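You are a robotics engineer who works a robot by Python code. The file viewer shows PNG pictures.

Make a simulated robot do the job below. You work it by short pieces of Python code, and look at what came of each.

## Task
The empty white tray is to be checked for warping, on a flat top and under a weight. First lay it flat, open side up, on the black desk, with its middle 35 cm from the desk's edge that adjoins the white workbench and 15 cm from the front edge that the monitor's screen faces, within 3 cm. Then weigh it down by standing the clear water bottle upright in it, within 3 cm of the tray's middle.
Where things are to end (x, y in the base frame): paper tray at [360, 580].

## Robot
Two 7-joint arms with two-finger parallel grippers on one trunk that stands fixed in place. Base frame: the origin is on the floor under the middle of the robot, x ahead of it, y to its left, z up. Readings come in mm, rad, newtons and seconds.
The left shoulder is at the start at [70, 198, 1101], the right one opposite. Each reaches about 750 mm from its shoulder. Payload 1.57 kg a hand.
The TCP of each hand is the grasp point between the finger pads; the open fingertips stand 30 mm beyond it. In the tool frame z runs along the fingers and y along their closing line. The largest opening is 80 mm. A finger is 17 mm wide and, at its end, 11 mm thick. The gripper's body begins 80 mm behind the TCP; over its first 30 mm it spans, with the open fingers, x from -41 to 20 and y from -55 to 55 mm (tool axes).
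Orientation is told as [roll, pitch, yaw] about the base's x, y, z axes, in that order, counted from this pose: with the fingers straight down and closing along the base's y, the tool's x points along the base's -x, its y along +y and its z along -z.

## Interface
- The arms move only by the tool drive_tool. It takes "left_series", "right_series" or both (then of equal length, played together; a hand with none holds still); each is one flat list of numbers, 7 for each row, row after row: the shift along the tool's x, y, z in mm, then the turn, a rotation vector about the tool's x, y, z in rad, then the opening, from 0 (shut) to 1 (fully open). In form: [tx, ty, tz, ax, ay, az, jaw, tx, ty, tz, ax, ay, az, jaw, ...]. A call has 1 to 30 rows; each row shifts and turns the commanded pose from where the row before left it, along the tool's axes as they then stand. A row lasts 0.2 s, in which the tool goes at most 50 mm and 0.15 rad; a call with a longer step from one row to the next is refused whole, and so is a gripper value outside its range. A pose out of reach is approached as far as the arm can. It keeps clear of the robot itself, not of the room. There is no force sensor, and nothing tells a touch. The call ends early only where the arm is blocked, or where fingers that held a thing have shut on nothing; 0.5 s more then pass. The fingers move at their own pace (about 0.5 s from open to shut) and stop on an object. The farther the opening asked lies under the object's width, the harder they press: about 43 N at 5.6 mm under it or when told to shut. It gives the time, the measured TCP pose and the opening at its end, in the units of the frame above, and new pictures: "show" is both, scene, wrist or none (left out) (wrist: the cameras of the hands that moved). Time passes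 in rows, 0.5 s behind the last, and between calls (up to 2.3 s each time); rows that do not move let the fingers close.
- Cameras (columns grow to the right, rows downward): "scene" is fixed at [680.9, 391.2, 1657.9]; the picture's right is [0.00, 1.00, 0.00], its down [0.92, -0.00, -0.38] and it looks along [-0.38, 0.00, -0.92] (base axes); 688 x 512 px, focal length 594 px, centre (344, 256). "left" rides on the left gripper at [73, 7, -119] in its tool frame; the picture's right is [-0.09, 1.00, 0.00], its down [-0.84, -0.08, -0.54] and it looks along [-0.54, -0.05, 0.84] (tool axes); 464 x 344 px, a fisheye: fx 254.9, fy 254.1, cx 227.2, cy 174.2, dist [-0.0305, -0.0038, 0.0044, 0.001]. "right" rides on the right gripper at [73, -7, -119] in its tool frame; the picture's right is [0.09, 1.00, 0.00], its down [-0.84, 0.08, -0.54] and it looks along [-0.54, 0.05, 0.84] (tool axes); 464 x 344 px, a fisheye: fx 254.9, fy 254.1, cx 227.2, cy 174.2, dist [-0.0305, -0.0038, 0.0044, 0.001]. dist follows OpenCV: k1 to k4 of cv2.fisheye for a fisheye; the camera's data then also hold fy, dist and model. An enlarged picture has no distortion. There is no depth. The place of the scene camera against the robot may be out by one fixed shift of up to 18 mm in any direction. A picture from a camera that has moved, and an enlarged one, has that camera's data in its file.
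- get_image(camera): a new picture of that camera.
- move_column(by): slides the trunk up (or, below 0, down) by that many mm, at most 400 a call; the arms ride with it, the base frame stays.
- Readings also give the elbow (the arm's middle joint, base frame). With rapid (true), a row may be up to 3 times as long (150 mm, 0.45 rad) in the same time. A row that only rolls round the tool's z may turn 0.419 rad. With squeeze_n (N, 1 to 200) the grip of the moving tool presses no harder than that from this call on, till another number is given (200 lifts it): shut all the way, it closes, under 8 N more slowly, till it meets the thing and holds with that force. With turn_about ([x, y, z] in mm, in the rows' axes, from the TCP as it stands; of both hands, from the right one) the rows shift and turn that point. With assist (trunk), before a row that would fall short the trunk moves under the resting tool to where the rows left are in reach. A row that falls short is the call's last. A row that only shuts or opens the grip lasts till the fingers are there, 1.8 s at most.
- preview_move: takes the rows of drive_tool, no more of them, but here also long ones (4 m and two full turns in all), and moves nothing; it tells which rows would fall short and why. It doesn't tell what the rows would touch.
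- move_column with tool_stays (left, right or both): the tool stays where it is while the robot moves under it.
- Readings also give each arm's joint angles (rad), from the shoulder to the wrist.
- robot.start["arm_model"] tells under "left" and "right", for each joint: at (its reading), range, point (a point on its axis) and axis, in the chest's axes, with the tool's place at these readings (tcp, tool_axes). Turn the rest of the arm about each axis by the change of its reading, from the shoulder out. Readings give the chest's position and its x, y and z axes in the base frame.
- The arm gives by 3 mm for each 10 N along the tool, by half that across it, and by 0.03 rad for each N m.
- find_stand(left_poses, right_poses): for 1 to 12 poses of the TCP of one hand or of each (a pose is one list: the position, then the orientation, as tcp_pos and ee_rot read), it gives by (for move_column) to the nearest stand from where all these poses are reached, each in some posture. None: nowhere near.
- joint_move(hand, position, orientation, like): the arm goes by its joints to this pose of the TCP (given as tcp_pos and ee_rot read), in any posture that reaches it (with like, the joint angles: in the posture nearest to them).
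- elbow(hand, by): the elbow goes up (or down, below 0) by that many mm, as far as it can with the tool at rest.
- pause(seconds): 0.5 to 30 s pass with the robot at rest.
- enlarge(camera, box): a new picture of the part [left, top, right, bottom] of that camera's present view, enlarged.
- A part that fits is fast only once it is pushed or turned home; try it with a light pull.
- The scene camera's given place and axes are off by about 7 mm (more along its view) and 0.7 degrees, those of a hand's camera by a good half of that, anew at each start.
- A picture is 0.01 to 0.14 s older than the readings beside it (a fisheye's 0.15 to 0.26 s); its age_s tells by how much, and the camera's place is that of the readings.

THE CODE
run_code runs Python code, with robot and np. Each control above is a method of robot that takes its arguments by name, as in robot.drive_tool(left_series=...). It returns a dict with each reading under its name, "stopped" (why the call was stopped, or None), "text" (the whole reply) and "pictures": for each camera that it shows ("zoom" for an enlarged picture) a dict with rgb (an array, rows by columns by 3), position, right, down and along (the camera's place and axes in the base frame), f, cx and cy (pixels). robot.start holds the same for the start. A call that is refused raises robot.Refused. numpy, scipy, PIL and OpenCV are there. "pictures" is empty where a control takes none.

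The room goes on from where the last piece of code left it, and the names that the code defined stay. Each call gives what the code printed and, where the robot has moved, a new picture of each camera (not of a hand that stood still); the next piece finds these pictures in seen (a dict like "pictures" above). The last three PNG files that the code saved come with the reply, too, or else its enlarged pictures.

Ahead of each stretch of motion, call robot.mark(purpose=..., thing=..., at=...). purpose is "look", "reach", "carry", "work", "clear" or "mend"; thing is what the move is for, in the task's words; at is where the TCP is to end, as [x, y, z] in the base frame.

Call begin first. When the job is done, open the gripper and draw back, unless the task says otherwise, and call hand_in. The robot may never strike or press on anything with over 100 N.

Request:
begin()

```text
The code runs in /workdir/runs/start0.
t: 0.0
left_tcp_pos: [323.7, 433.2, 1003.2]
left_ee_rot: [-0.001, 0.002, -0.001]
left_opening: 80.2
left_joint angles: [-1.056, 1.381, 1.527, 2.11, 1.733, -2.012, 0.386]
left_elbow: [52.5, 446.6, 1088.4]
right_tcp_pos: [458.7, 82.6, 1050.8]
right_ee_rot: [-0.001, -0.002, 0.001]
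right_opening: 80.0
right_joint angles: [1.688, -0.093, -1.131, 1.223, 1.534, -2.012, 1.333]
right_elbow: [315.3, -147.6, 1141.0]
trunk travel left (down, up): [-674.0, 266.0]
chest position: [1.4, 2.0, 1101.2]
chest axes: [[1.0, 0.0, -0.0022], [0.0, 1.0, -0.0018], [0.0022, 0.0018, 1.0]]
at 0 s; pictures: scene, right, left
```

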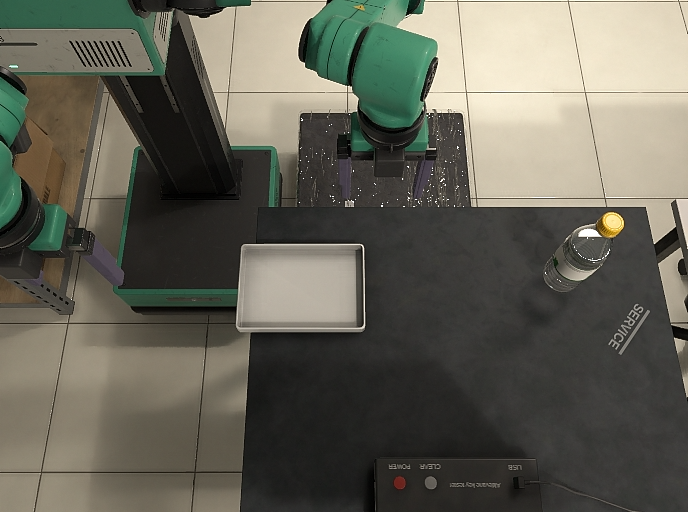

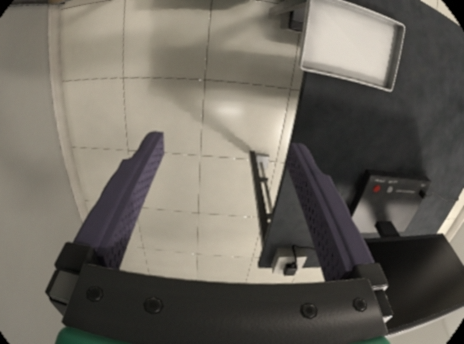

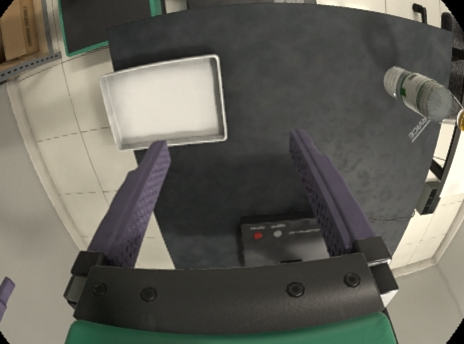

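```python
from PIL import Image
import cv2
s=robot.start
print({k:v for k,v in s.items() if k not in ('pictures','text')})
for c,p in s['pictures'].items():
    print(c,{k:v for k,v in p.items() if k!='rgb'})
P0=s['pictures']
Image.fromarray(P0['scene']['rgb']).resize((1376,1024),Image.LANCZOS).save('scene.png')
Image.fromarray(P0['left']['rgb']).resize((1392,1032),Image.LANCZOS).save('left.png')
Image.fromarray(P0['right']['rgb']).resize((1392,1032),Image.LANCZOS).save('right.png')
```

```text
{'stopped': None, 't': 0.0, 'left_tcp_pos': [323.7, 433.2, 1003.2], 'left_ee_rot': [-0.001, 0.002, -0.001], 'left_opening': 80.2, 'left_joint angles': [-1.056, 1.381, 1.527, 2.11, 1.733, -2.012, 0.386], 'left_elbow': [52.5, 446.6, 1088.4], 'right_tcp_pos': [458.7, 82.6, 1050.8], 'right_ee_rot': [-0.001, -0.002, 0.001], 'right_opening': 80.0, 'right_joint angles': [1.688, -0.093, -1.131, 1.223, 1.534, -2.012, 1.333], 'right_elbow': [315.3, -147.6, 1141.0], 'trunk travel left (down, up)': [-674.0, 266.0], 'chest position': [1.4, 2.0, 1101.2], 'chest axes': [[1.0, 0.0, -0.0022], [0.0, 1.0, -0.0018], [0.0022, 0.0018, 1.0]], 'arm_model': {'left': {'at': [-1.05662, 1.38003, 1.52646, 2.11028, 1.73398, -2.01306, 0.38624], 'range': [[-1.15192, 2.96706], [-0.40143, 2.56563], [-2.56563, 2.56563], [0.03491, 2.51327], [-2.86234, 2.86234], [-2.00713, 2.00713], [-3.00197, 3.00197]], 'point': [[67.6, 131.6, 0.7], [67.6, 196.4, 0.8], [55.2, 270.0, -6.1], [50.7, 447.0, -9.7], [135.5, 441.8, 33.7], [319.2, 428.6, 117.2], [319.4, 428.7, 62.2]], 'axis': [[0.0, -1.0, -0.0018], [0.4937, 0.0015, -0.8696], [0.1648, -0.982, 0.0918], [0.4554, -0.0068, -0.8903], [-0.8354, 0.3426, -0.4299], [-0.3778, -0.9259, -0.0037], [-0.0034, -0.0026, 1.0]], 'slides': [False, False, False, False, False, False, False], 'tcp':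 [319.9, 429.1, -92.8], 'tool_axes': [[-1.0, 0.0011, -0.0034], [0.0011, 1.0, 0.0026], [0.0034, 0.0026, -1.0]]}, 'right': {'at': [1.68721, -0.0932, -1.13097, 1.22313, 1.53397, -2.01202, 1.33343], 'range': [[-1.15192, 2.96706], [-0.40143, 2.56563], [-2.56563, 2.56563], [0.03491, 2.51327], [-2.86234, 2.86234], [-2.00713, 2.00713], [-3.00197, 3.00197]], 'point': [[67.6, -135.5, 0.2], [67.6, -200.3, 0.1], [141.7, -193.3, 8.9], [310.9, -152.1, 41.1], [357.2, -78.1, 79.5], [453.9, 78.7, 163.0], [454.1, 78.8, 108.0]], 'axis': [[0.0, -1.0, -0.0018], [0.1183, 0.0018, -0.993], [0.9887, 0.0929, 0.118], [-0.0677, -0.4255, 0.9024], [0.2109, 0.878, 0.4298], [0.972, -0.2349, 0.003], [0.0037, 0.0023, -1.0]], 'slides': [False, False, False, False, False, False, False], 'tcp': [454.7, 79.2, -47.0], 'tool_axes': [[-1.0, -0.0002, -0.0037], [-0.0002, 1.0, 0.0023], [0.0037, 0.0023, -1.0]]}}}
scene {'position': array([ 680.9,  391.2, 1657.9]), 'right': array([0.0014, 1.    , 0.    ]), 'down': array([ 0.9238, -0.0013, -0.3828]), 'along': array([-3.828e-01,  5.000e-04, -9.238e-01]), 'f': 594.4, 'cx': 344.0, 'cy': 256.0, 'age_s': 0.038}
right {'position': array([ 384.5,   75.5, 1170. ]), 'right': array([-0.0926,  0.9957, -0.0024]), 'down': array([0.8373, 0.0792, 0.541 ]), 'along': array([ 0.5389,  0.0481, -0.841 ]), 'f': 254.9, 'cx': 227.2, 'cy': 174.2, 'fy': 254.1, 'dist': array([-0.0305, -0.0038,  0.0044,  0.001 ]), 'model': 'fisheye', 'age_s': 0.208}
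left {'position': array([ 250.9,  440.2, 1123.8]), 'right': array([ 0.0934,  0.9956, -0.0016]), 'down': array([ 0.8381, -0.0777,  0.5399]), 'along': array([ 0.5374, -0.0518, -0.8417]), 'f': 254.9, 'cx': 227.2, 'cy': 174.2, 'fy': 254.1, 'dist': array([-0.0305, -0.0038,  0.0044,  0.001 ]), 'model': 'fisheye', 'age_s': 0.256}
at 0 s; pictures: scene.png, left.png, right.png
```

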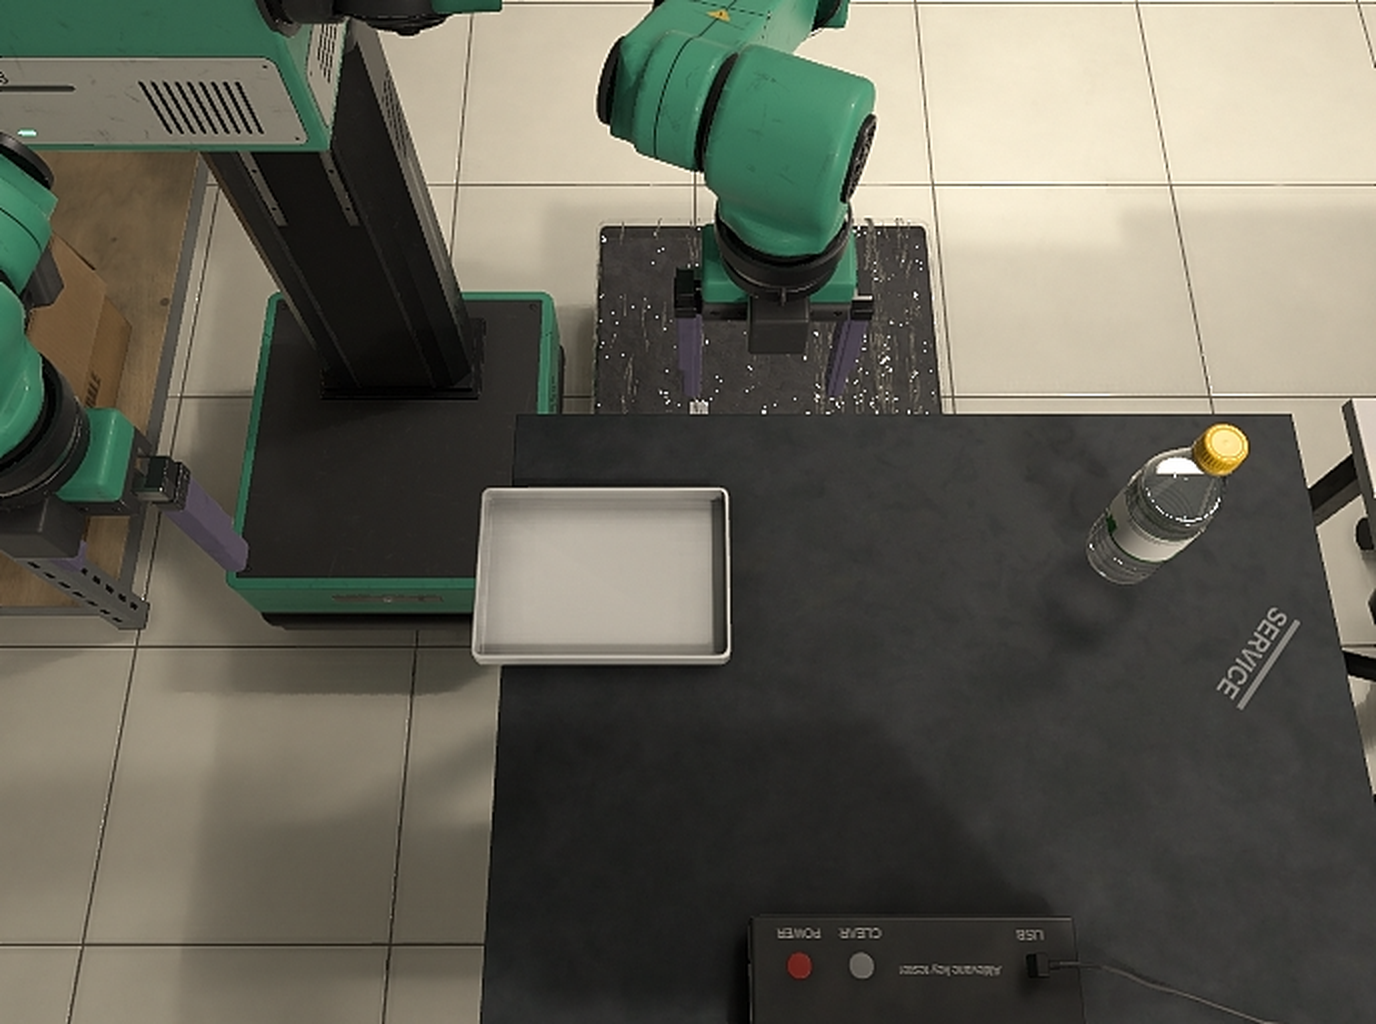

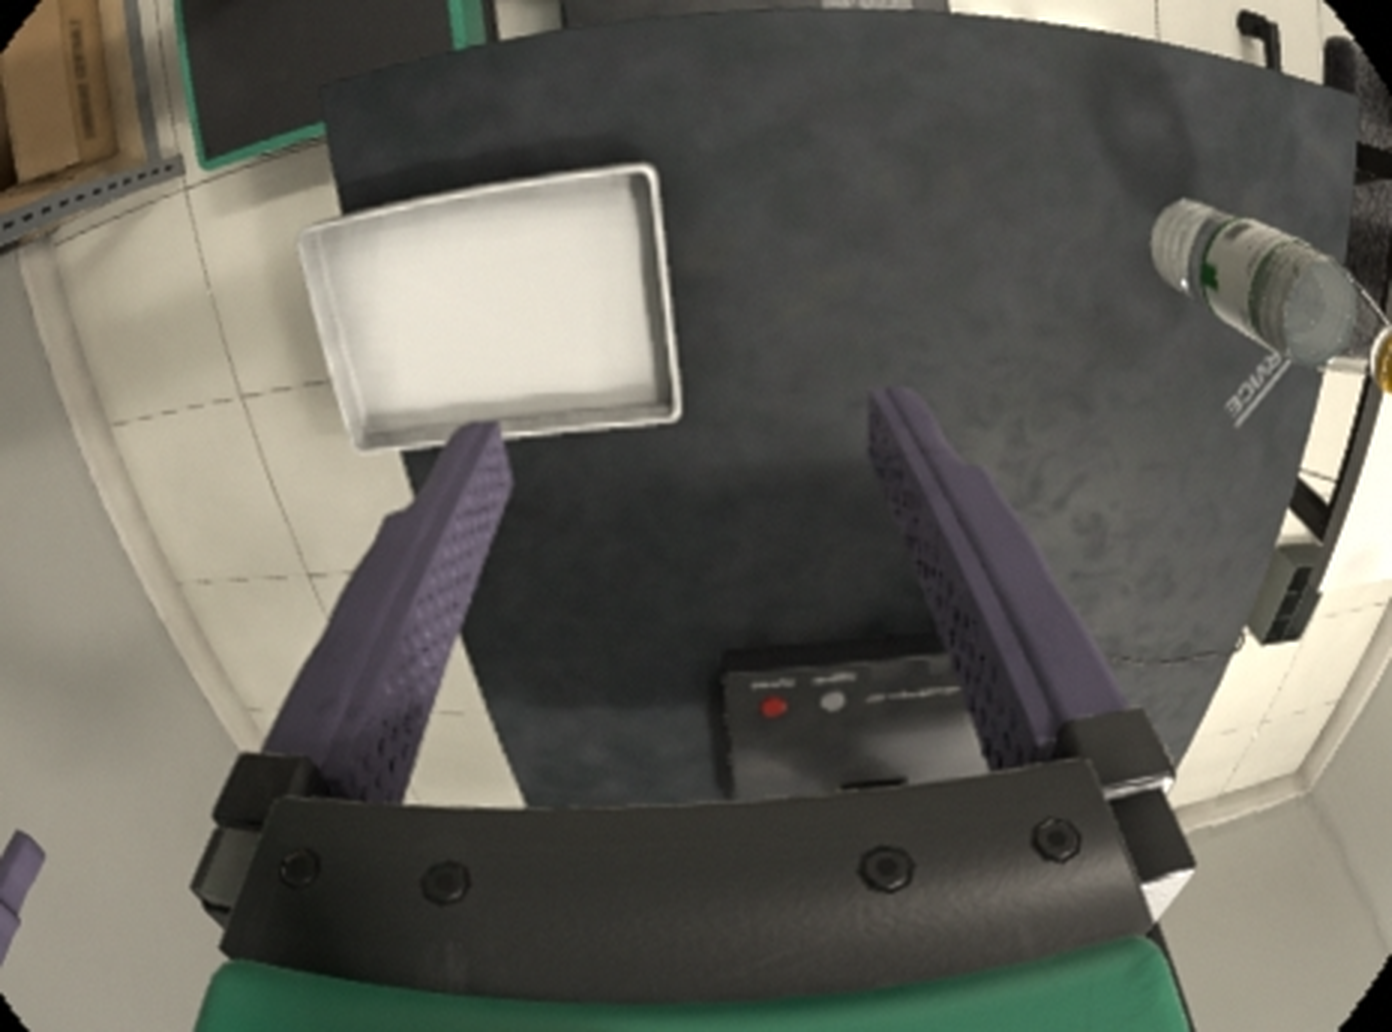

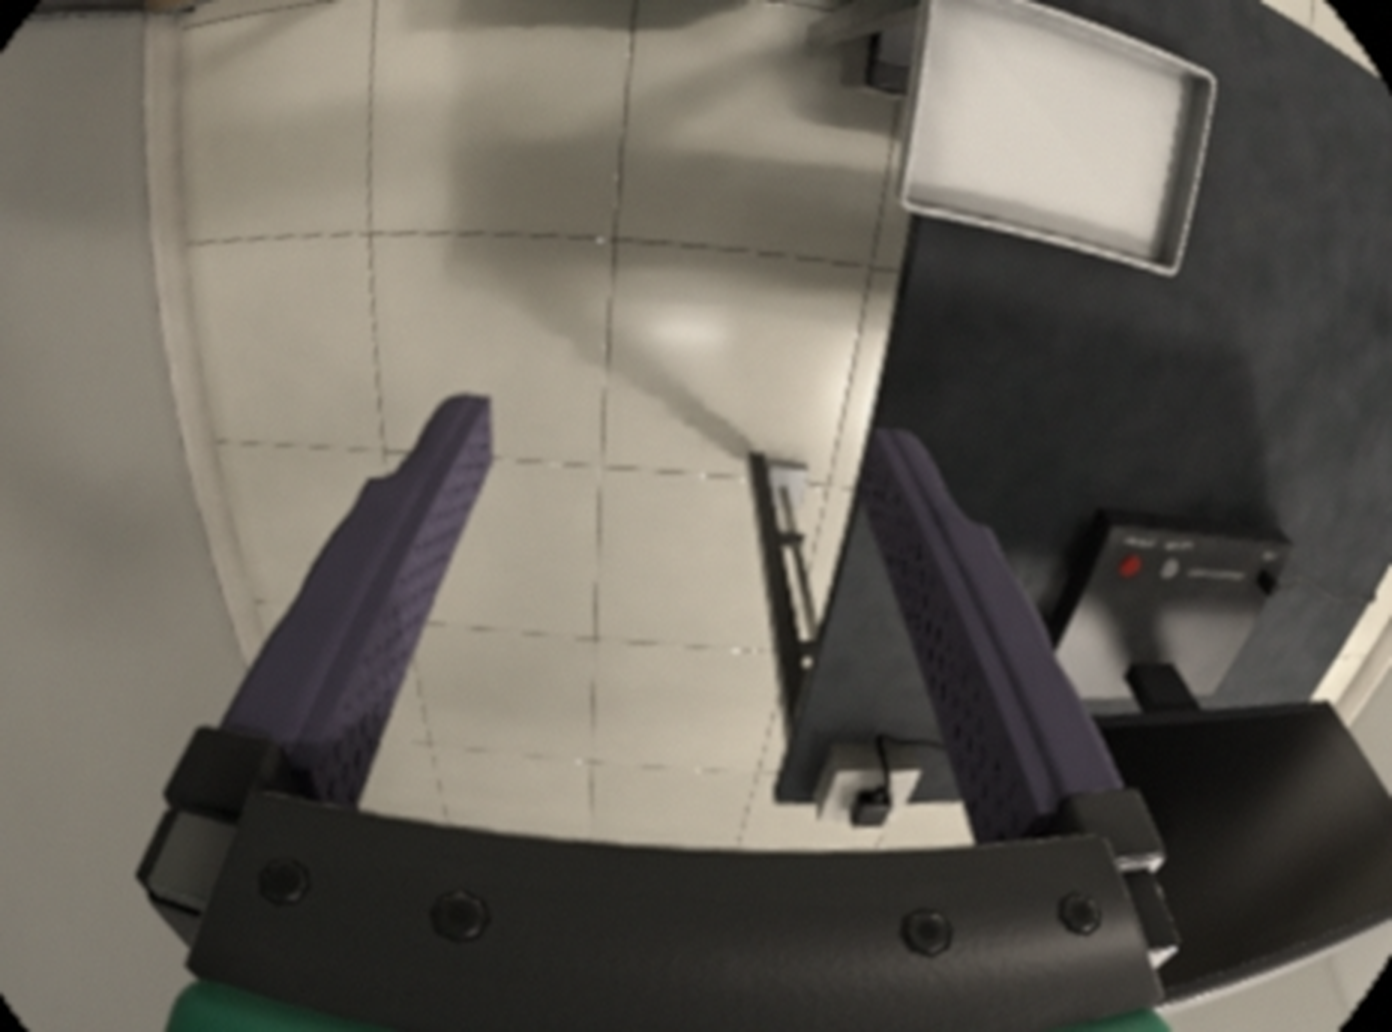

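```python
def ray(p,u,v):
    if p.get('model')=='fisheye':
        K=np.array([[p['f'],0,p['cx']],[0,p['fy'],p['cy']],[0,0,1.]])
        xy=cv2.fisheye.undistortPoints(np.array([[[u,v]]],float),K,np.array(p['dist'],float).reshape(4,1))[0,0]
    else:
        xy=[(u-p['cx'])/p['f'],(v-p['cy'])/p.get('fy',p['f'])]
    d=xy[0]*np.array(p['right'])+xy[1]*np.array(p['down'])+np.array(p['along'])
    return np.array(p['position'],float),d/np.linalg.norm(d)
def proj(p,X):
    X=np.atleast_2d(np.array(X,float))-np.array(p['position'])
    c=np.stack([X@np.array(p['right']),X@np.array(p['down']),X@np.array(p['along'])],1)
    if p.get('model')=='fisheye':
        r=np.hypot(c[:,0],c[:,1]);th=np.arctan2(r,c[:,2]);k=p['dist']
        td=th*(1+k[0]*th**2+k[1]*th**4+k[2]*th**6+k[3]*th**8)
        return np.stack([p['cx']+p['f']*td*c[:,0]/r,p['cy']+p['fy']*td*c[:,1]/r],1)
    return np.stack([p['cx']+p['f']*c[:,0]/c[:,2],p['cy']+p.get('fy',p['f'])*c[:,1]/c[:,2]],1)
def atz(p,u,v,z):
    o,d=ray(p,u,v);return o+d*(z-o[2])/d[2]
def tri(obs):
    A=np.zeros((3,3));b=np.zeros(3);R=[]
    for p,u,v in obs:
        o,d=ray(p,u,v);M=np.eye(3)-np.outer(d,d);A+=M;b+=M@o;R.append((o,M))
    X=np.linalg.solve(A,b)
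    return X.round(1),[round(float(np.linalg.norm(M@(X-o))),1) for o,M in R]
np.set_printoptions(suppress=True,precision=3)
Z={}
def zoom(name,cam,box):
    r=robot.enlarge(camera=cam,box=box);p=r['pictures']['zoom'];Z[name]=p
    print(name,p['rgb'].shape,{k:v for k,v in p.items() if k!='rgb'})
    Image.fromarray(p['rgb']).save(name+'.png');return p
zoom('s_tray','scene',[220,225,390,352])
zoom('s_bot','scene',[520,195,660,300])
zoom('l_tray','left',[80,35,250,162])
```

```text
s_tray (512, 688, 3) {'position': array([ 680.9,  391.2, 1657.9]), 'right': array([0.001, 1.   , 0.   ]), 'down': array([ 0.924, -0.001, -0.383]), 'along': array([-0.383,  0.001, -0.924]), 'f': 2396.4, 'cx': 501.2, 'cy': 125.0, 'age_s': 0.038}
s_bot (512, 688, 3) {'position': array([ 680.9,  391.2, 1657.9]), 'right': array([0.001, 1.   , 0.   ]), 'down': array([ 0.924, -0.001, -0.383]), 'along': array([-0.383,  0.001, -0.924]), 'f': 2898.5, 'cx': -855.5, 'cy': 297.4, 'age_s': 0.038}
l_tray (464, 464, 3) {'position': array([ 250.9,  440.2, 1123.8]), 'right': array([ 0.093,  0.996, -0.002]), 'down': array([ 0.838, -0.078,  0.54 ]), 'along': array([ 0.537, -0.052, -0.842]), 'f': 534.7, 'cx': 409.5, 'cy': 439.0, 'age_s': 0.256}
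at 0 s; pictures: s_tray.png, s_bot.png, l_tray.png
```

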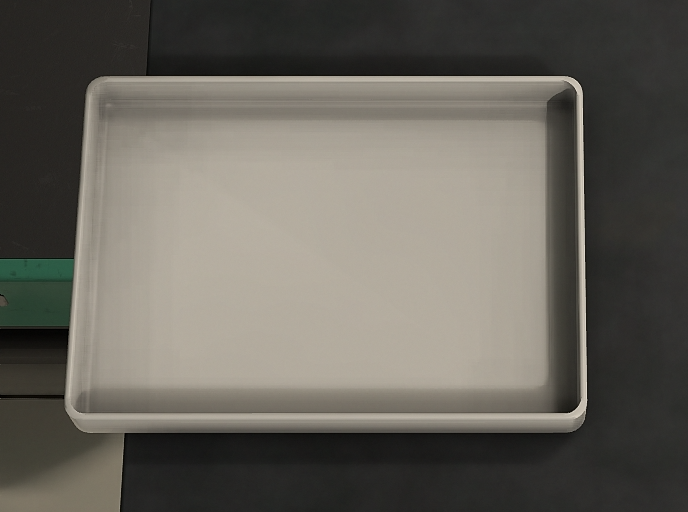

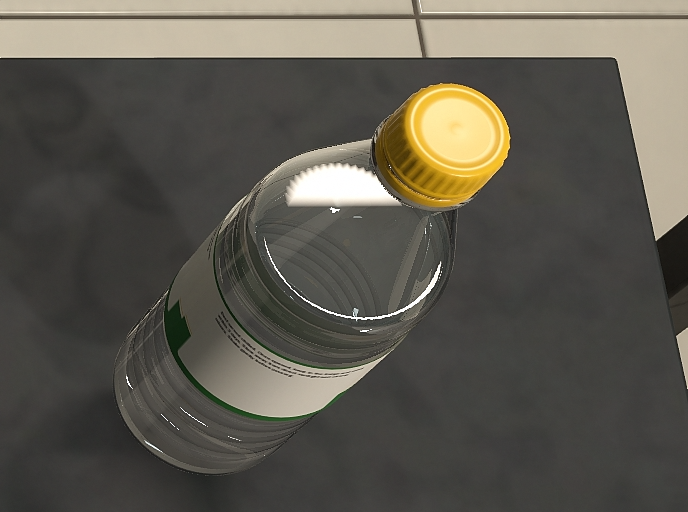

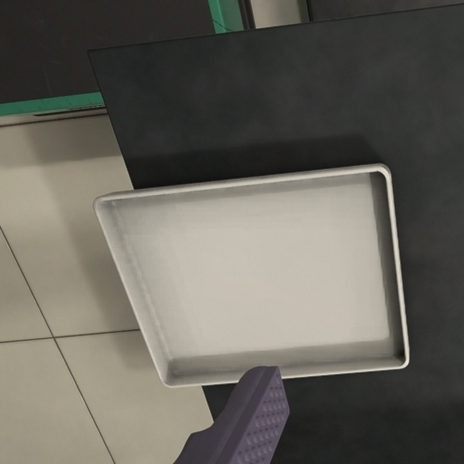

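```python
zoom('r_tray','right',[290,0,420,100])
zoom('l_bot','left',[370,30,464,150])
zoom('s_corner','scene',[230,180,340,262])
```

```text
r_tray (464, 464, 3) {'position': array([ 384.5,   75.5, 1170. ]), 'right': array([-0.093,  0.996, -0.002]), 'down': array([0.837, 0.079, 0.541]), 'along': array([ 0.539,  0.048, -0.841]), 'f': 445.4, 'cx': -116.3, 'cy': 563.4, 'age_s': 0.208}
l_bot (464, 464, 3) {'position': array([ 250.9,  440.2, 1123.8]), 'right': array([ 0.093,  0.996, -0.002]), 'down': array([ 0.838, -0.078,  0.54 ]), 'along': array([ 0.537, -0.052, -0.842]), 'f': 227.8, 'cx': -24.9, 'cy': 488.5, 'age_s': 0.256}
s_corner (512, 688, 3) {'position': array([ 680.9,  391.2, 1657.9]), 'right': array([0.001, 1.   , 0.   ]), 'down': array([ 0.924, -0.001, -0.383]), 'along': array([-0.383,  0.001, -0.924]), 'f': 3711.5, 'cx': 712.4, 'cy': 474.5, 'age_s': 0.038}
at 0 s; pictures: r_tray.png, l_bot.png, s_corner.png
```

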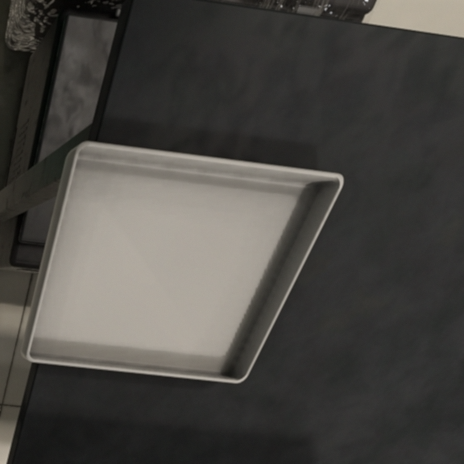

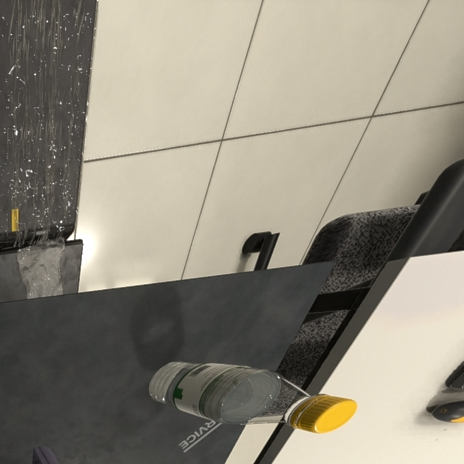

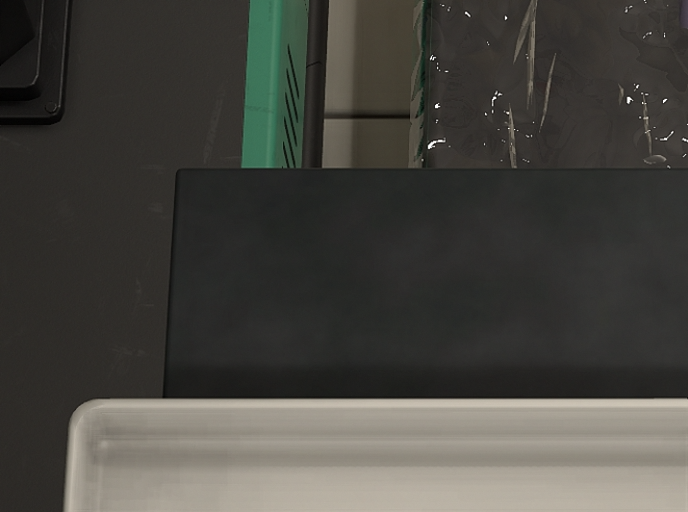

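```python
S=P0['scene']
print('desk corner R',tri([(Z['s_corner'],176,169),(Z['l_tray'],87,50)]))
print('desk corner L',tri([(Z['s_bot'],617,58),(Z['l_bot'],336,261)]))
# tray rim corners (outer, virtual sharp corners)
cs={'a':[(88,76),(92,197),(78,141)],'b':[(582,76),(391,162),(347,175)],'c':[(587,418),(410,367),(243,383)],'d':[(63,418),(166,388),(23,361)]}
for k,v in cs.items():
    print(k,tri([(Z['s_tray'],*v[0]),(Z['l_tray'],*v[1]),(Z['r_tray'],*v[2])]), tri([(Z['l_tray'],*v[1]),(Z['r_tray'],*v[2])]),tri([(Z['s_tray'],*v[0]),(Z['l_tray'],*v[1])]))
print('cap',tri([(Z['s_bot'],457,127),(Z['l_bot'],336,416)]))
```

```text
desk corner R (array([206.8, 245.2, 729.1]), [4.8, 4.8])
desk corner L (array([200.9, 925.6, 711.4]), [6.5, 6.5])
a (array([283.3, 214.7, 727.3]), [10.2, 6.0, 7.2]) (array([287.6, 212. , 717.7]), [1.8, 1.8]) (array([284.2, 224.1, 746.3]), [4.8, 4.8])
b (array([282.7, 423. , 728.2]), [9.1, 3.6, 6.9]) (array([286.5, 423.4, 719.3]), [0.5, 0.5]) (array([284. , 425. , 752.7]), [0.0, 0.0])
c (array([431.2, 421.8, 730.4]), [8.7, 2.4, 7.9]) (array([437.7, 422.3, 720.7]), [0.3, 0.3]) (array([427. , 424.3, 744.8]), [0.9, 0.9])
d (array([431.8, 214.3, 727.5]), [9.7, 5.8, 8.9]) (array([439.9, 211.6, 714.4]), [1.3, 1.3]) (array([427.7, 222.5, 740.8]), [4.1, 4.1])
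cap (array([331. , 755.3, 923.3]), [6.5, 6.5])
at 0 s; pictures: none, as the robot has not moved
```

```python
zoom('s_lf','scene',[325,135,445,225])
zoom('s_rf','scene',[50,215,165,300])
zoom('s_btn','scene',[365,420,490,512])
print(proj(Z['s_lf'],[[323.7+dx,433.2+dy,973.2] for dy in(-40,40) for dx in (-8.5,8.5)]))
print(proj(Z['s_rf'],[[458.7+dx,82.6+dy,1020.8] for dy in(40,51) for dx in (-8.5,8.5)]))
```

```text
s_lf (512, 688, 3) {'position': array([ 680.9,  391.2, 1657.9]), 'right': array([0.001, 1.   , 0.   ]), 'down': array([ 0.924, -0.001, -0.383]), 'along': array([-0.383,  0.001, -0.924]), 'f': 3381.6, 'cx': 110.8, 'cy': 688.4, 'age_s': 0.038}
s_rf (512, 688, 3) {'position': array([ 680.9,  391.2, 1657.9]), 'right': array([0.001, 1.   , 0.   ]), 'down': array([ 0.924, -0.001, -0.383]), 'along': array([-0.383,  0.001, -0.924]), 'f': 3556.2, 'cx': 1758.9, 'cy': 247.0, 'age_s': 0.038}
s_btn (512, 688, 3) {'position': array([ 680.9,  391.2, 1657.9]), 'right': array([0.001, 1.   , 0.   ]), 'down': array([ 0.924, -0.001, -0.383]), 'along': array([-0.383,  0.001, -0.924]), 'f': 3271.7, 'cx': -115.6, 'cy': -897.0, 'age_s': 0.038}
[[117.314 356.887]
 [117.474 423.4  ]
 [467.486 356.449]
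 [470.621 422.955]]
[[345.717 410.484]
 [332.122 495.4  ]
 [403.533 410.408]
 [390.5   495.322]]
at 0 s; pictures: s_lf.png, s_rf.png, s_btn.png
```

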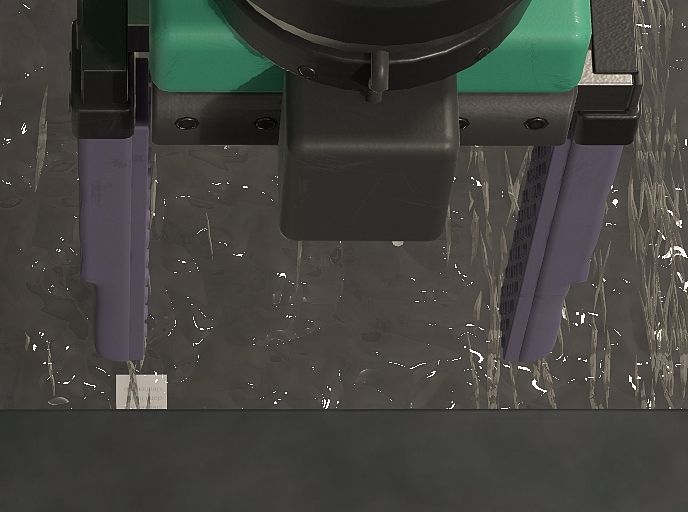

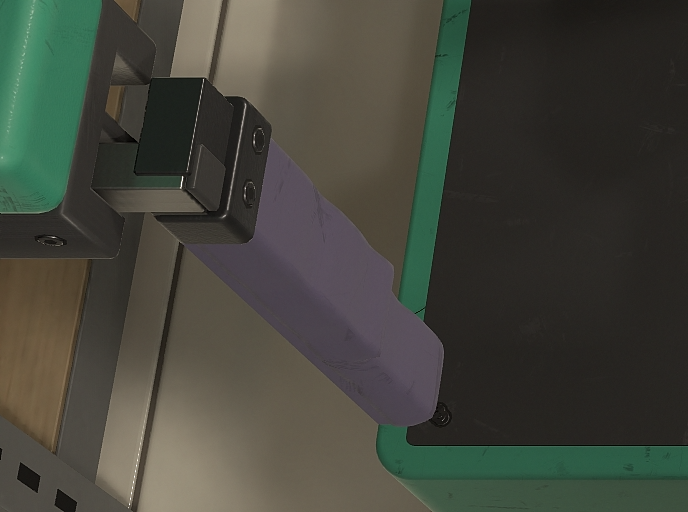

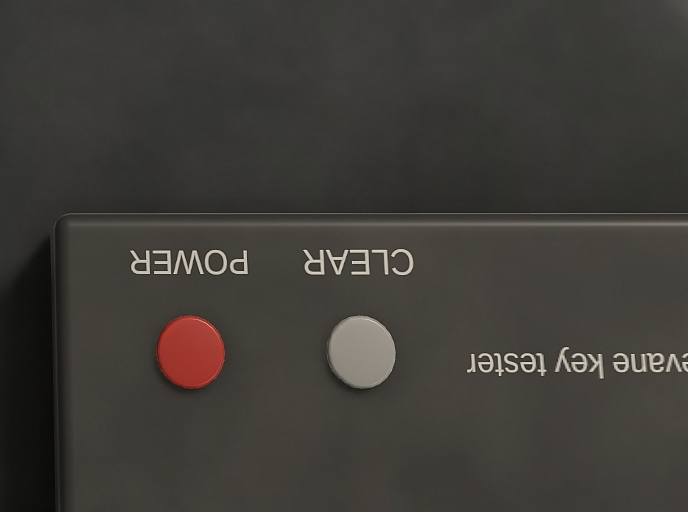

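```python
zoom('l_mid','left',[140,100,330,270])
zoom('r_btn','right',[340,150,440,240])
zoom('r_mid','right',[110,50,320,230])
print(proj(Z['l_mid'],[[323.7+dx,433.2+dy,973.2] for dy in(-40,40) for dx in (-8.5,8.5)]))
print(proj(Z['r_mid'],[[458.7+dx,82.6+dy,1020.8] for dy in(-40,40) for dx in (-8.5,8.5)]))
```

```text
l_mid (464, 464, 3) {'position': array([ 250.9,  440.2, 1123.8]), 'right': array([ 0.093,  0.996, -0.002]), 'down': array([ 0.838, -0.078,  0.54 ]), 'along': array([ 0.537, -0.052, -0.842]), 'f': 555.9, 'cx': 210.5, 'cy': 202.8, 'age_s': 0.256}
r_btn (464, 464, 3) {'position': array([ 384.5,   75.5, 1170. ]), 'right': array([-0.093,  0.996, -0.002]), 'down': array([0.837, 0.079, 0.541]), 'along': array([ 0.539,  0.048, -0.841]), 'f': 649.1, 'cx': -311.0, 'cy': 154.3, 'age_s': 0.208}
r_mid (464, 464, 3) {'position': array([ 384.5,   75.5, 1170. ]), 'right': array([-0.093,  0.996, -0.002]), 'down': array([0.837, 0.079, 0.541]), 'along': array([ 0.539,  0.048, -0.841]), 'f': 474.1, 'cx': 262.9, 'cy': 314.0, 'age_s': 0.208}
[[ 72.851 122.115]
 [ 85.231 172.191]
 [346.689  98.37 ]
 [344.546 150.961]]
[[148.366 229.739]
 [150.164 274.38 ]
 [382.543 250.138]
 [371.85  292.698]]
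at 0 s; pictures: l_mid.png, r_btn.png, r_mid.png
```

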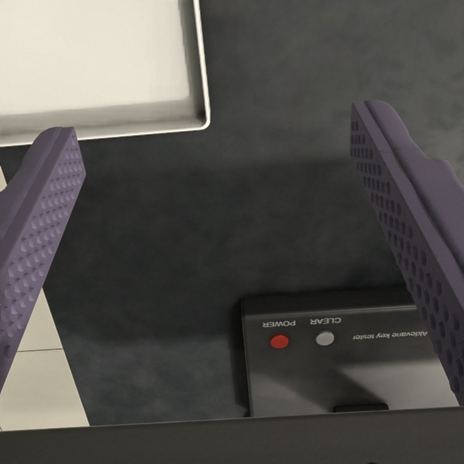

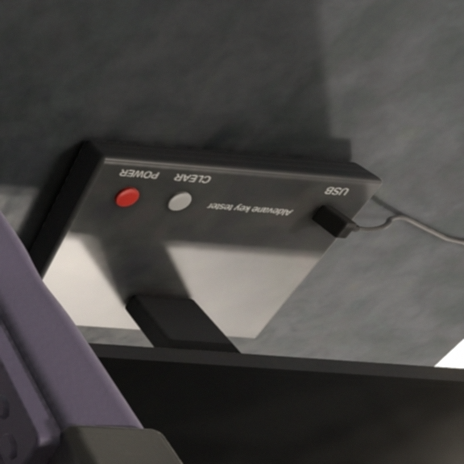

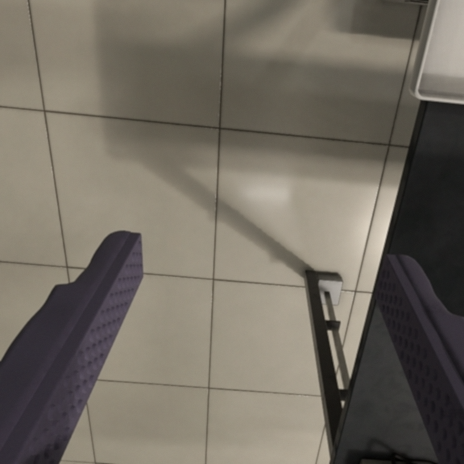

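```python
for uv in [(83,944),(396,944),(136,646),(412,646),(458,185),(933,185),(1171,185),(1211,397),(181,397)]:
    print(uv,atz(S,uv[0]/2,uv[1]/2,0))
for uv in [(220,128),(389,145),(45,110),(214,280),(209,387)]:
    print('r',uv,atz(Z['r_mid'],*uv,0))
print('l',atz(Z['l_tray'],55,337,0), atz(P0['left'],240/3,397/3,0),atz(P0['left'],307/3,574/3,0),atz(Z['l_bot'],222,140,0),atz(Z['l_bot'],372,116,0))
```

```text
(83, 944) [ 606.325 -402.555    0.   ]
(396, 944) [606.9     8.121   0.   ]
(136, 646) [ 201.986 -404.326    0.   ]
(412, 646) [202.543  -6.26    0.   ]
(458, 185) [-609.719    1.054    0.   ]
(933, 185) [-608.586  810.378    0.   ]
(1171, 185) [-608.019 1215.891    0.   ]
(1211, 397) [-200.706 1214.879    0.   ]
(181, 397) [-202.974 -404.976    0.   ]
r (220, 128) [627.591  -5.687   0.   ]
r (389, 145) [628.572 397.497   0.   ]
r (45, 110) [ 625.745 -408.356    0.   ]
r (214, 280) [1034.188   -4.685    0.   ]
r (209, 387) [1432.353   -6.223    0.   ]
l [ 626.758 -389.938    0.   ] [ 626.147 -396.573    0.   ] [1021.694 -393.776    0.   ] [-182.313 1211.758    0.   ] [-185.217 1617.721    0.   ]
at 0 s; pictures: none, as the robot has not moved
```

```python
from scipy.optimize import least_squares
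from scipy.spatial.transform import Rotation as Rot
def corr(p,e):
    q=dict(p);M=np.stack([p['right'],p['down'],p['along']],1).astype(float)
    M2=M@Rot.from_rotvec(e[3:]).as_matrix()
    q['position']=np.array(p['position'])+M@e[:3];q['right'],q['down'],q['along']=M2.T
    return q
CI={'s':0,'l':1,'r':2}
Z['s0']=S;Z['l0']=P0['left'];Z['r0']=P0['right']
feat={'dR':[('s_corner',176,169),('l_tray',87,50)],'dL':[('s_bot',617,58),('l_bot',336,261)],
'cap':[('s_bot',457,127),('l_bot',336,416)],
'red':[('s_btn',191,353),('l_mid',279.5,342),('r_btn',128,198)],'grey':[('s_btn',362,353),('l_mid',324.5,339),('r_btn',180,202)]}
for k,v in cs.items(): feat[k]=[('s_tray',*v[0]),('l_tray',*v[1]),('r_tray',*v[2])]
known=[('s_lf',143,360,[323.7+7,393.2,973.2]),('s_lf',503,360,[323.7+7,473.2,973.2]),
('s_rf',441,385,[458.7,82.6+49,1021.8]),
('l_mid',75,127,[323.7-7.5,393.2,973.2]),('l_mid',86,175,[323.7+7.5,393.2,973.2]),('l_mid',352,103,[323.7-7.5,473.2,973.2]),('l_mid',350,153,[323.7+7.5,473.2,973.2]),
('r_mid',141,234,[458.7-7.5,42.6,1020.8]),('r_mid',143,274,[458.7+7.5,42.6,1020.8]),('r_mid',383,254,[458.7-7.5,122.6,1020.8]),('r_mid',373,292,[458.7+7.5,122.6,1020.8])]
tiles=[('s0',u/2-.25,v/2-.25,i,j) for u,v,i,j in [(83,944,0,-1),(136,646,-1,-1),(458,185,-3,0),(933,185,-3,2),(1171,185,-3,3),(1211,397,-2,3),(181,397,-2,-1)]]
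tiles+=[('r_mid',220,128,0,0),('r_mid',389,145,0,1),('r_mid',45,110,0,-1),('r_mid',214,280,1,0),('r_mid',209,387,2,0),('l_tray',55,337,0,-1),('l_bot',222,140,-2,3),('l_bot',372,116,-2,4)]
def ba():
    names=list(feat)
    x0=np.concatenate([np.zeros(18),[625,0,405,0]]+[tri([(Z[n],u,v) for n,u,v in feat[k]])[0] for k in names])
    def res(x):
        E=x[:18].reshape(3,6);g=x[18:22];X=x[22:].reshape(-1,3);r=[]
        C={n:corr(Z[n],E[CI[n[0]]]) for n in Z}
        r+=list(E[0]/[10,10,12,.008,.008,.008])+list(E[1]/[2.5,2.5,3,.005,.005,.005])+list(E[2]/[2.5,2.5,3,.005,.005,.005])
        def ob(n,u,v,P,mm=0.5):
            d=np.linalg.norm(P-C[n]['position']);sg=np.hypot(1.0,mm*C[n]['f']/d)
            return list((proj(C[n],P)[0]-[u,v])/sg)
        for k,P in zip(names,X):
            for n,u,v in feat[k]: r+=ob(n,u,v,P,0.8)
        for n,u,v,P in known: r+=ob(n,u,v,np.array(P),1.5)
        for n,u,v,i,j in tiles: r+=ob(n,u,v,np.array([g[0]+g[2]*(i-g[3]*j),g[1]+g[2]*(j+g[3]*i),0]))
        F=dict(zip(names,X))
        r+=[(F['dR'][2]-F['dL'][2])/.5]+[(F[k][2]-F['a'][2])/.5 for k in 'bcd']
        return np.array(r)
    o=least_squares(res,x0,x_scale='jac',loss='soft_l1')
    sd=np.sqrt(np.diag(np.linalg.inv(o.jac.T@o.jac)))
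    E=o.x[:18].reshape(3,6);print(E,o.x[18:22],'cost',o.cost,len(o.fun),np.abs(o.fun).max())
    F=dict(zip(names,o.x[22:].reshape(-1,3)))
    for k,sg in zip(names,sd[22:].reshape(-1,3)):print(k,F[k].round(1),sg.round(1))
    return E,F
E,F=ba()
C=lambda n:corr(Z[n],E[CI[n[0]]])
```

```text
[[-7.197  7.228 -0.102 -0.008  0.001 -0.001]
 [-0.078 -0.728 -2.019 -0.002 -0.008 -0.001]
 [ 0.968 -0.789  2.781  0.001  0.001 -0.002]] [626.254  -4.234 402.187   0.   ] cost 11.663747866974827 122 2.666119451684634
dR [204.5 230.5 697.8] [1.4 1.5 2.4]
dL [204.5 928.3 697.8] [2.2 2.7 2.4]
cap [335.9 755.3 915.3] [1.5 2.  1.9]
red [669.1 465.5 735.1] [1.6 1.4 2. ]
grey [669.1 510.4 734.9] [1.6 1.5 2.1]
a [287.2 210.1 721.7] [1.1 1.1 1.6]
b [286.5 419.9 721.6] [1.2 1.2 1.7]
c [436.4 419.4 721.9] [1.2 1.1 1.7]
d [437.  209.7 721.7] [1.3 1.3 1.7]
at 0 s; pictures: none, as the robot has not moved
```

```python
def atx(p,u,v,x):
    o,d=ray(p,u,v);return o+d*(x-o[0])/d[0]
p=C('s_tray')
print('near outer',atz(p,335,76,721.7),'inner',atz(p,335,82,721.7),'floor',atx(p,335,103,290))
print('far inner',atz(p,335,412,721.7),'outer',atz(p,335,419,721.7),'bottom',atx(p,335,433,436.7))
def circ(im,p,c,r,col,sc=1):
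    a=np.linspace(0,2*np.pi,60);uv=proj(p,np.stack([c[0]+r*np.cos(a),c[1]+r*np.sin(a),0*a+c[2]],1))*sc
    cv2.polylines(im,[uv.round().astype(np.int32)],True,col,1,cv2.LINE_AA)
for n in ['s_bot','l_bot']:
    sc=2 if n[0]=='s' else 4
    im=cv2.resize(Z[n]['rgb'],None,fx=sc,fy=sc,interpolation=cv2.INTER_CUBIC)
    for z,r in [(915,15),(900,15),(893,16.5),(850,32.5),(708,32.5)]:
        circ(im,C(n),[336,755.3,z],r,(255,0,0),sc)
    if n[0]=='l': im=im[1300:1850,500:1550]
    Image.fromarray(im).save('o_'+n+'.png')
R0=np.diag([-1.,1,-1])
def RM(e): return Rot.from_euler('xyz',e).as_matrix()@R0
def rows(p0,e0,W):
    out=[];p=np.array(p0,float);R=RM(e0)
    for q,e,j in W:
        R2=RM(e);out+=list(R.T@(np.array(q)-p))+list(Rot.from_matrix(R.T@R2).as_rotvec())+[j];p=np.array(q,float);R=R2
    return [float(x) for x in out]
h=np.pi/2
for yaw in (h,-h):
    W=[([288,315,800],[0,0,yaw],.5),([288,315,736],[0,0,yaw],.5),([288,330,770],[0,0,yaw],.5),([285,579,770],[0,0,yaw],.5),([285,579,736],[0,0,yaw],.5),([295,600,900],[0,0,yaw],.5),([336,755,975],[0,0,yaw],.5),([336,755,920],[0,0,yaw],.5),([336,755,970],[0,0,yaw],.5),([358,579,970],[0,0,yaw],.5),([358,579,923],[0,0,yaw],.5),([358,579,1000],[0,0,yaw],.5)]
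    print(robot.preview_move(left_series=rows(s['left_tcp_pos'],s['left_ee_rot'],W))['text'])
```

```text
near outer [286.983 314.566 721.7  ] inner [289.747 314.638 721.7  ] floor [290.    313.217 699.156]
far inner [433.511 318.35  721.7  ] outer [436.395 318.424 721.7  ] bottom [436.7   317.122 700.997]
left hand would fall short: row 7, 8, 9, 10 (row 7: joint 1 at its end (1 is at the shoulder); short by 77.0 mm and 0.017 rad; another posture of the arm reaches the last pose; with assist the robot looks for a place from which the rows are in reach)
left hand would fall short: row 7, 8, 9, 10 (row 7: joint 1 at its end (1 is at the shoulder); short by 77.0 mm and 0.017 rad; another posture of the arm reaches the last pose; with assist the robot looks for a place from which the rows are in reach)
at 0 s; pictures: scene, o_s_bot.png, o_l_bot.png
```

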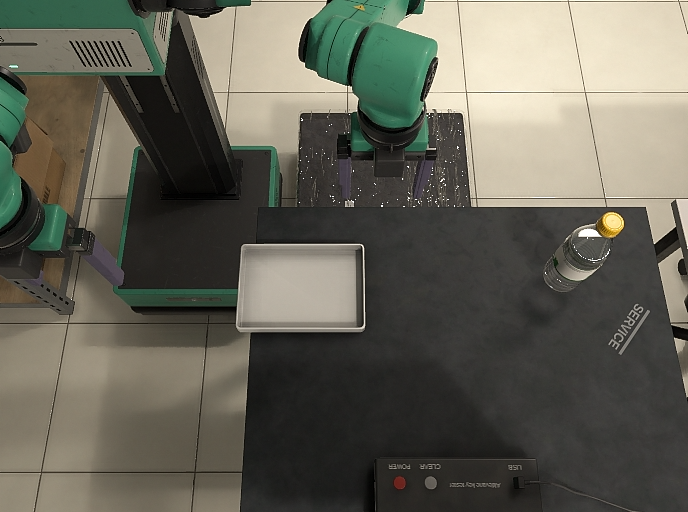

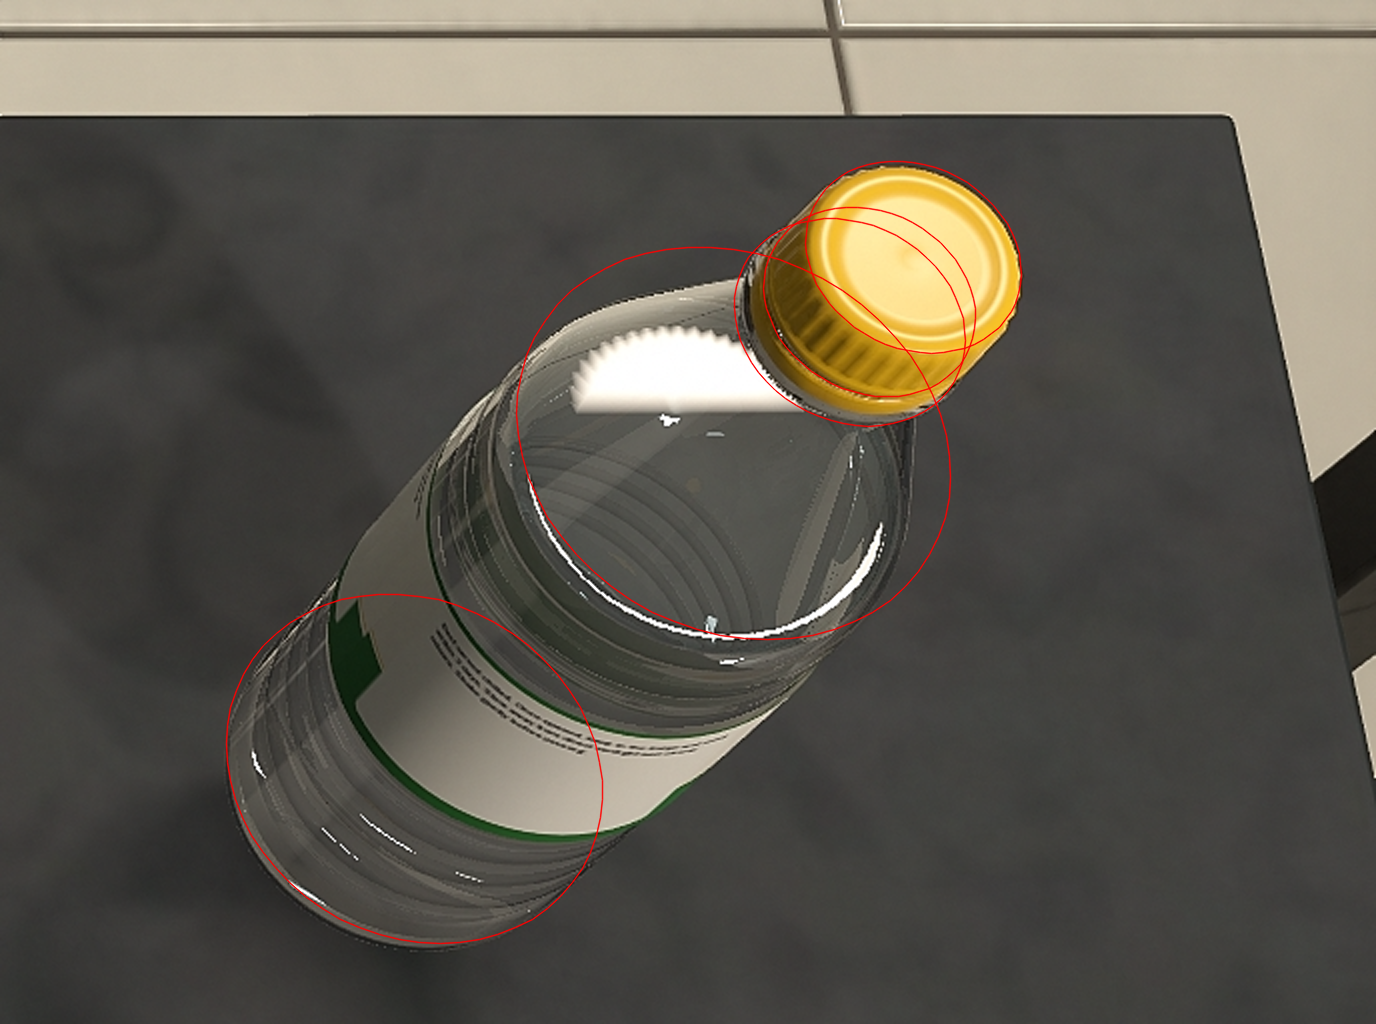

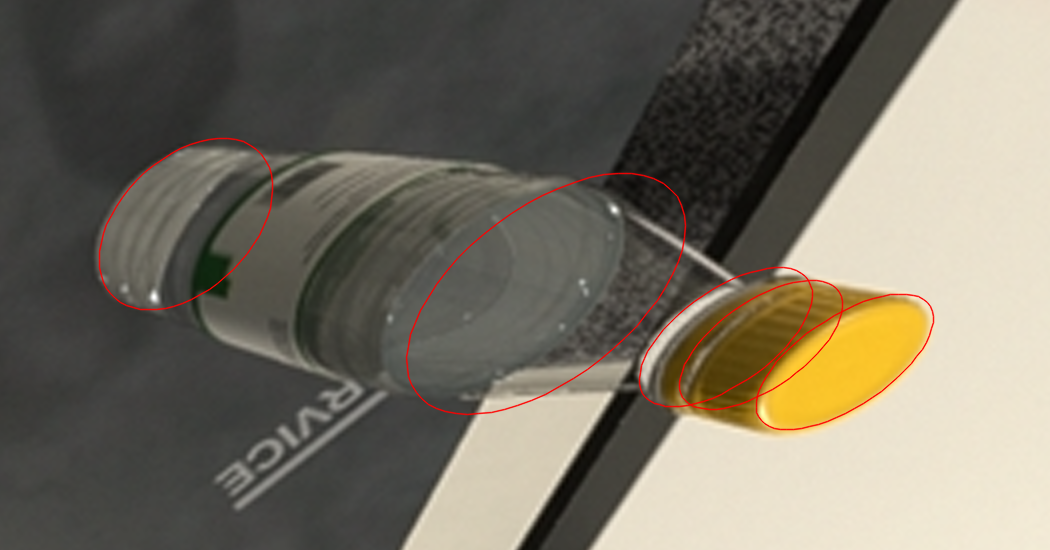

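```python
def side(az,dip):
    az,dip=np.radians([az,dip]);z=np.array([np.cos(az)*np.cos(dip),np.sin(az)*np.cos(dip),-np.sin(dip)])
    x=np.array([np.cos(az)*np.sin(dip),np.sin(az)*np.sin(dip),np.cos(dip)]);R=np.stack([x,np.cross(z,x),z],1)
    return Rot.from_matrix(R@R0.T).as_euler('xyz'),z
print(side(90,90),side(78,22))
eb,zb=side(80,22)
B=np.array([336,755.3,800]);T=np.array([358,579,803.])
W=[([288,315,790],[0,0,-h],.5),([288,315,735],[0,0,-h],.5),([288,330,765],[0,0,-h],.5),([285,579,765],[0,0,-h],.5),([285,579,735],[0,0,-h],.5),([285,579,775],[0,0,-h],.5),
(B-110*zb,eb,1),(B,eb,1),(B+[0,0,50],eb,1),(T+[0,0,50],eb,1),(T,eb,1),(T-110*zb,eb,1),(T-130*zb+[0,0,40],eb,1)]
r=robot.preview_move(left_series=rows(s['left_tcp_pos'],s['left_ee_rot'],W));print(r)
```

```text
(array([ 0.   ,  0.   , -1.571]), array([ 0.,  0., -1.])) (array([ 0.   ,  1.187, -1.78 ]), array([ 0.193,  0.907, -0.375]))
{'stopped': None, 'text': 'every row is in reach', 'every row is in reach': '', 'pictures': {}}
at 0 s; pictures: scene
```

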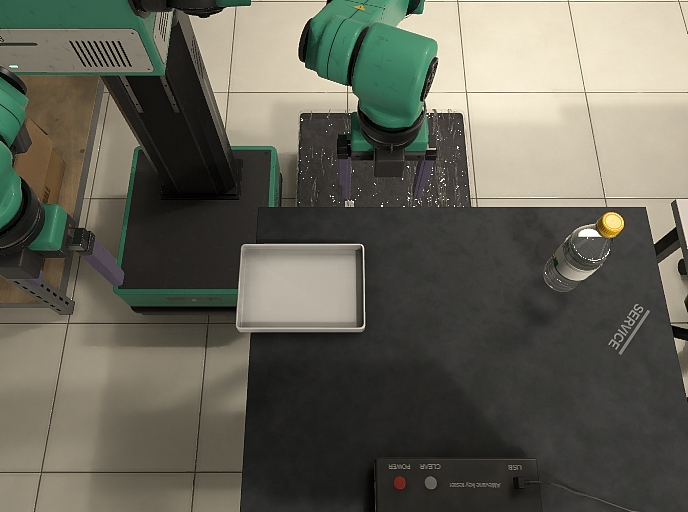

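```python
from scipy.spatial.transform import Slerp
from math import comb
cur={'p':np.array(s['left_tcp_pos']),'e':np.array(s['left_ee_rot']),'j':1.0}
def ease(t,a=0.3):
    t=np.clip(t,0,1);v=1/(1-a)
    return np.where(t<a,v*t*t/(2*a),np.where(t>1-a,1-v*(1-t)**2/(2*a),v*(t-a/2)))
def path(ctrl,e,j,n,rot=(0,1),jaw=(0,1)):
    P=np.array([cur['p']]+[np.array(c,float) for c in ctrl]);m=len(P)-1;u=np.linspace(0,1,400)
    Bz=sum(comb(m,i)*(u**i*(1-u)**(m-i))[:,None]*P[i] for i in range(m+1))
    L=np.r_[0,np.cumsum(np.linalg.norm(np.diff(Bz,axis=0),axis=1)+1e-9)];L/=L[-1]
    sl=Slerp([0,1],Rot.from_euler('xyz',[cur['e'],e]));W=[]
    for k in range(1,n+1):
        t=k/n;q=[np.interp(ease(t),L,Bz[:,i]) for i in range(3)]
        W.append((np.array(q),sl(float(np.clip(ease((t-rot[0])/(rot[1]-rot[0]),.2),0,1))).as_euler('xyz'),cur['j']+(j-cur['j'])*float(np.clip((t-jaw[0])/(jaw[1]-jaw[0]),0,1))))
    return W
def go(W,**k):
    r=robot.drive_tool(left_series=rows(cur['p'],cur['e'],W),**k)
    cur.update(p=np.array(r['left_tcp_pos']),e=np.array(r['left_ee_rot']),j=W[-1][2])
    print({a:b for a,b in r.items() if a.startswith('left') or a in('stopped','t','chest position')});return r
eT=[0,0,-h]
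robot.mark(purpose='reach',thing='white tray',at=[288.4,315,735])
r=go(path([[288.4,315,900],[288.4,315,780]],eT,.5,15))
zoom('l_t2','left',[120,70,340,270]);zoom('s_t2','scene',[220,195,390,352])
for n in('l_t2','s_t2'):
    im=cv2.resize(Z[n]['rgb'],None,fx=2,fy=2,interpolation=cv2.INTER_CUBIC)
    cv2.polylines(im,[(proj(C(n),[F[k] for k in 'abcd'])*2).round().astype(np.int32)],True,(255,0,0),1,cv2.LINE_AA)
    Image.fromarray(im).save(n+'.png')
```

```text
{'stopped': None, 't': 3.2, 'left_tcp_pos': [300.7, 346.0, 903.1], 'left_ee_rot': [-0.004, 0.003, -0.818], 'left_opening': 58.1, 'left_joint angles': [-0.49, 1.056, 0.698, 2.515, 1.407, -2.018, -0.202], 'left_elbow': [35.7, 422.6, 996.6], 'left hand out of reach, approached as far as the arm can': 'row 8 (row 8: joint 4, 6 at its end (1 is at the shoulder); short by 8.0 mm and 0.035 rad)', "left joints allow a turn about the tool's z of": [2.793, -3.142], 'chest position': [2.8, 1.3, 1102.1]}
l_t2 (464, 464, 3) {'position': array([ 256.8,  404.5, 1020.6]), 'right': array([ 0.789,  0.614, -0.003]), 'down': array([ 0.518, -0.663,  0.54 ]), 'along': array([ 0.33 , -0.428, -0.841]), 'f': 465.6, 'cx': 224.9, 'cy': 242.0, 'age_s': 0.259}
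s_t2 (512, 688, 3) {'position': array([ 680.9,  391.2, 1657.9]), 'right': array([0.001, 1.   , 0.   ]), 'down': array([ 0.924, -0.001, -0.383]), 'along': array([-0.383,  0.001, -0.924]), 'f': 1938.5, 'cx': 471.2, 'cy': 198.9, 'age_s': 0.041}
at 3 s; pictures: scene, left, l_t2.png, s_t2.png
```

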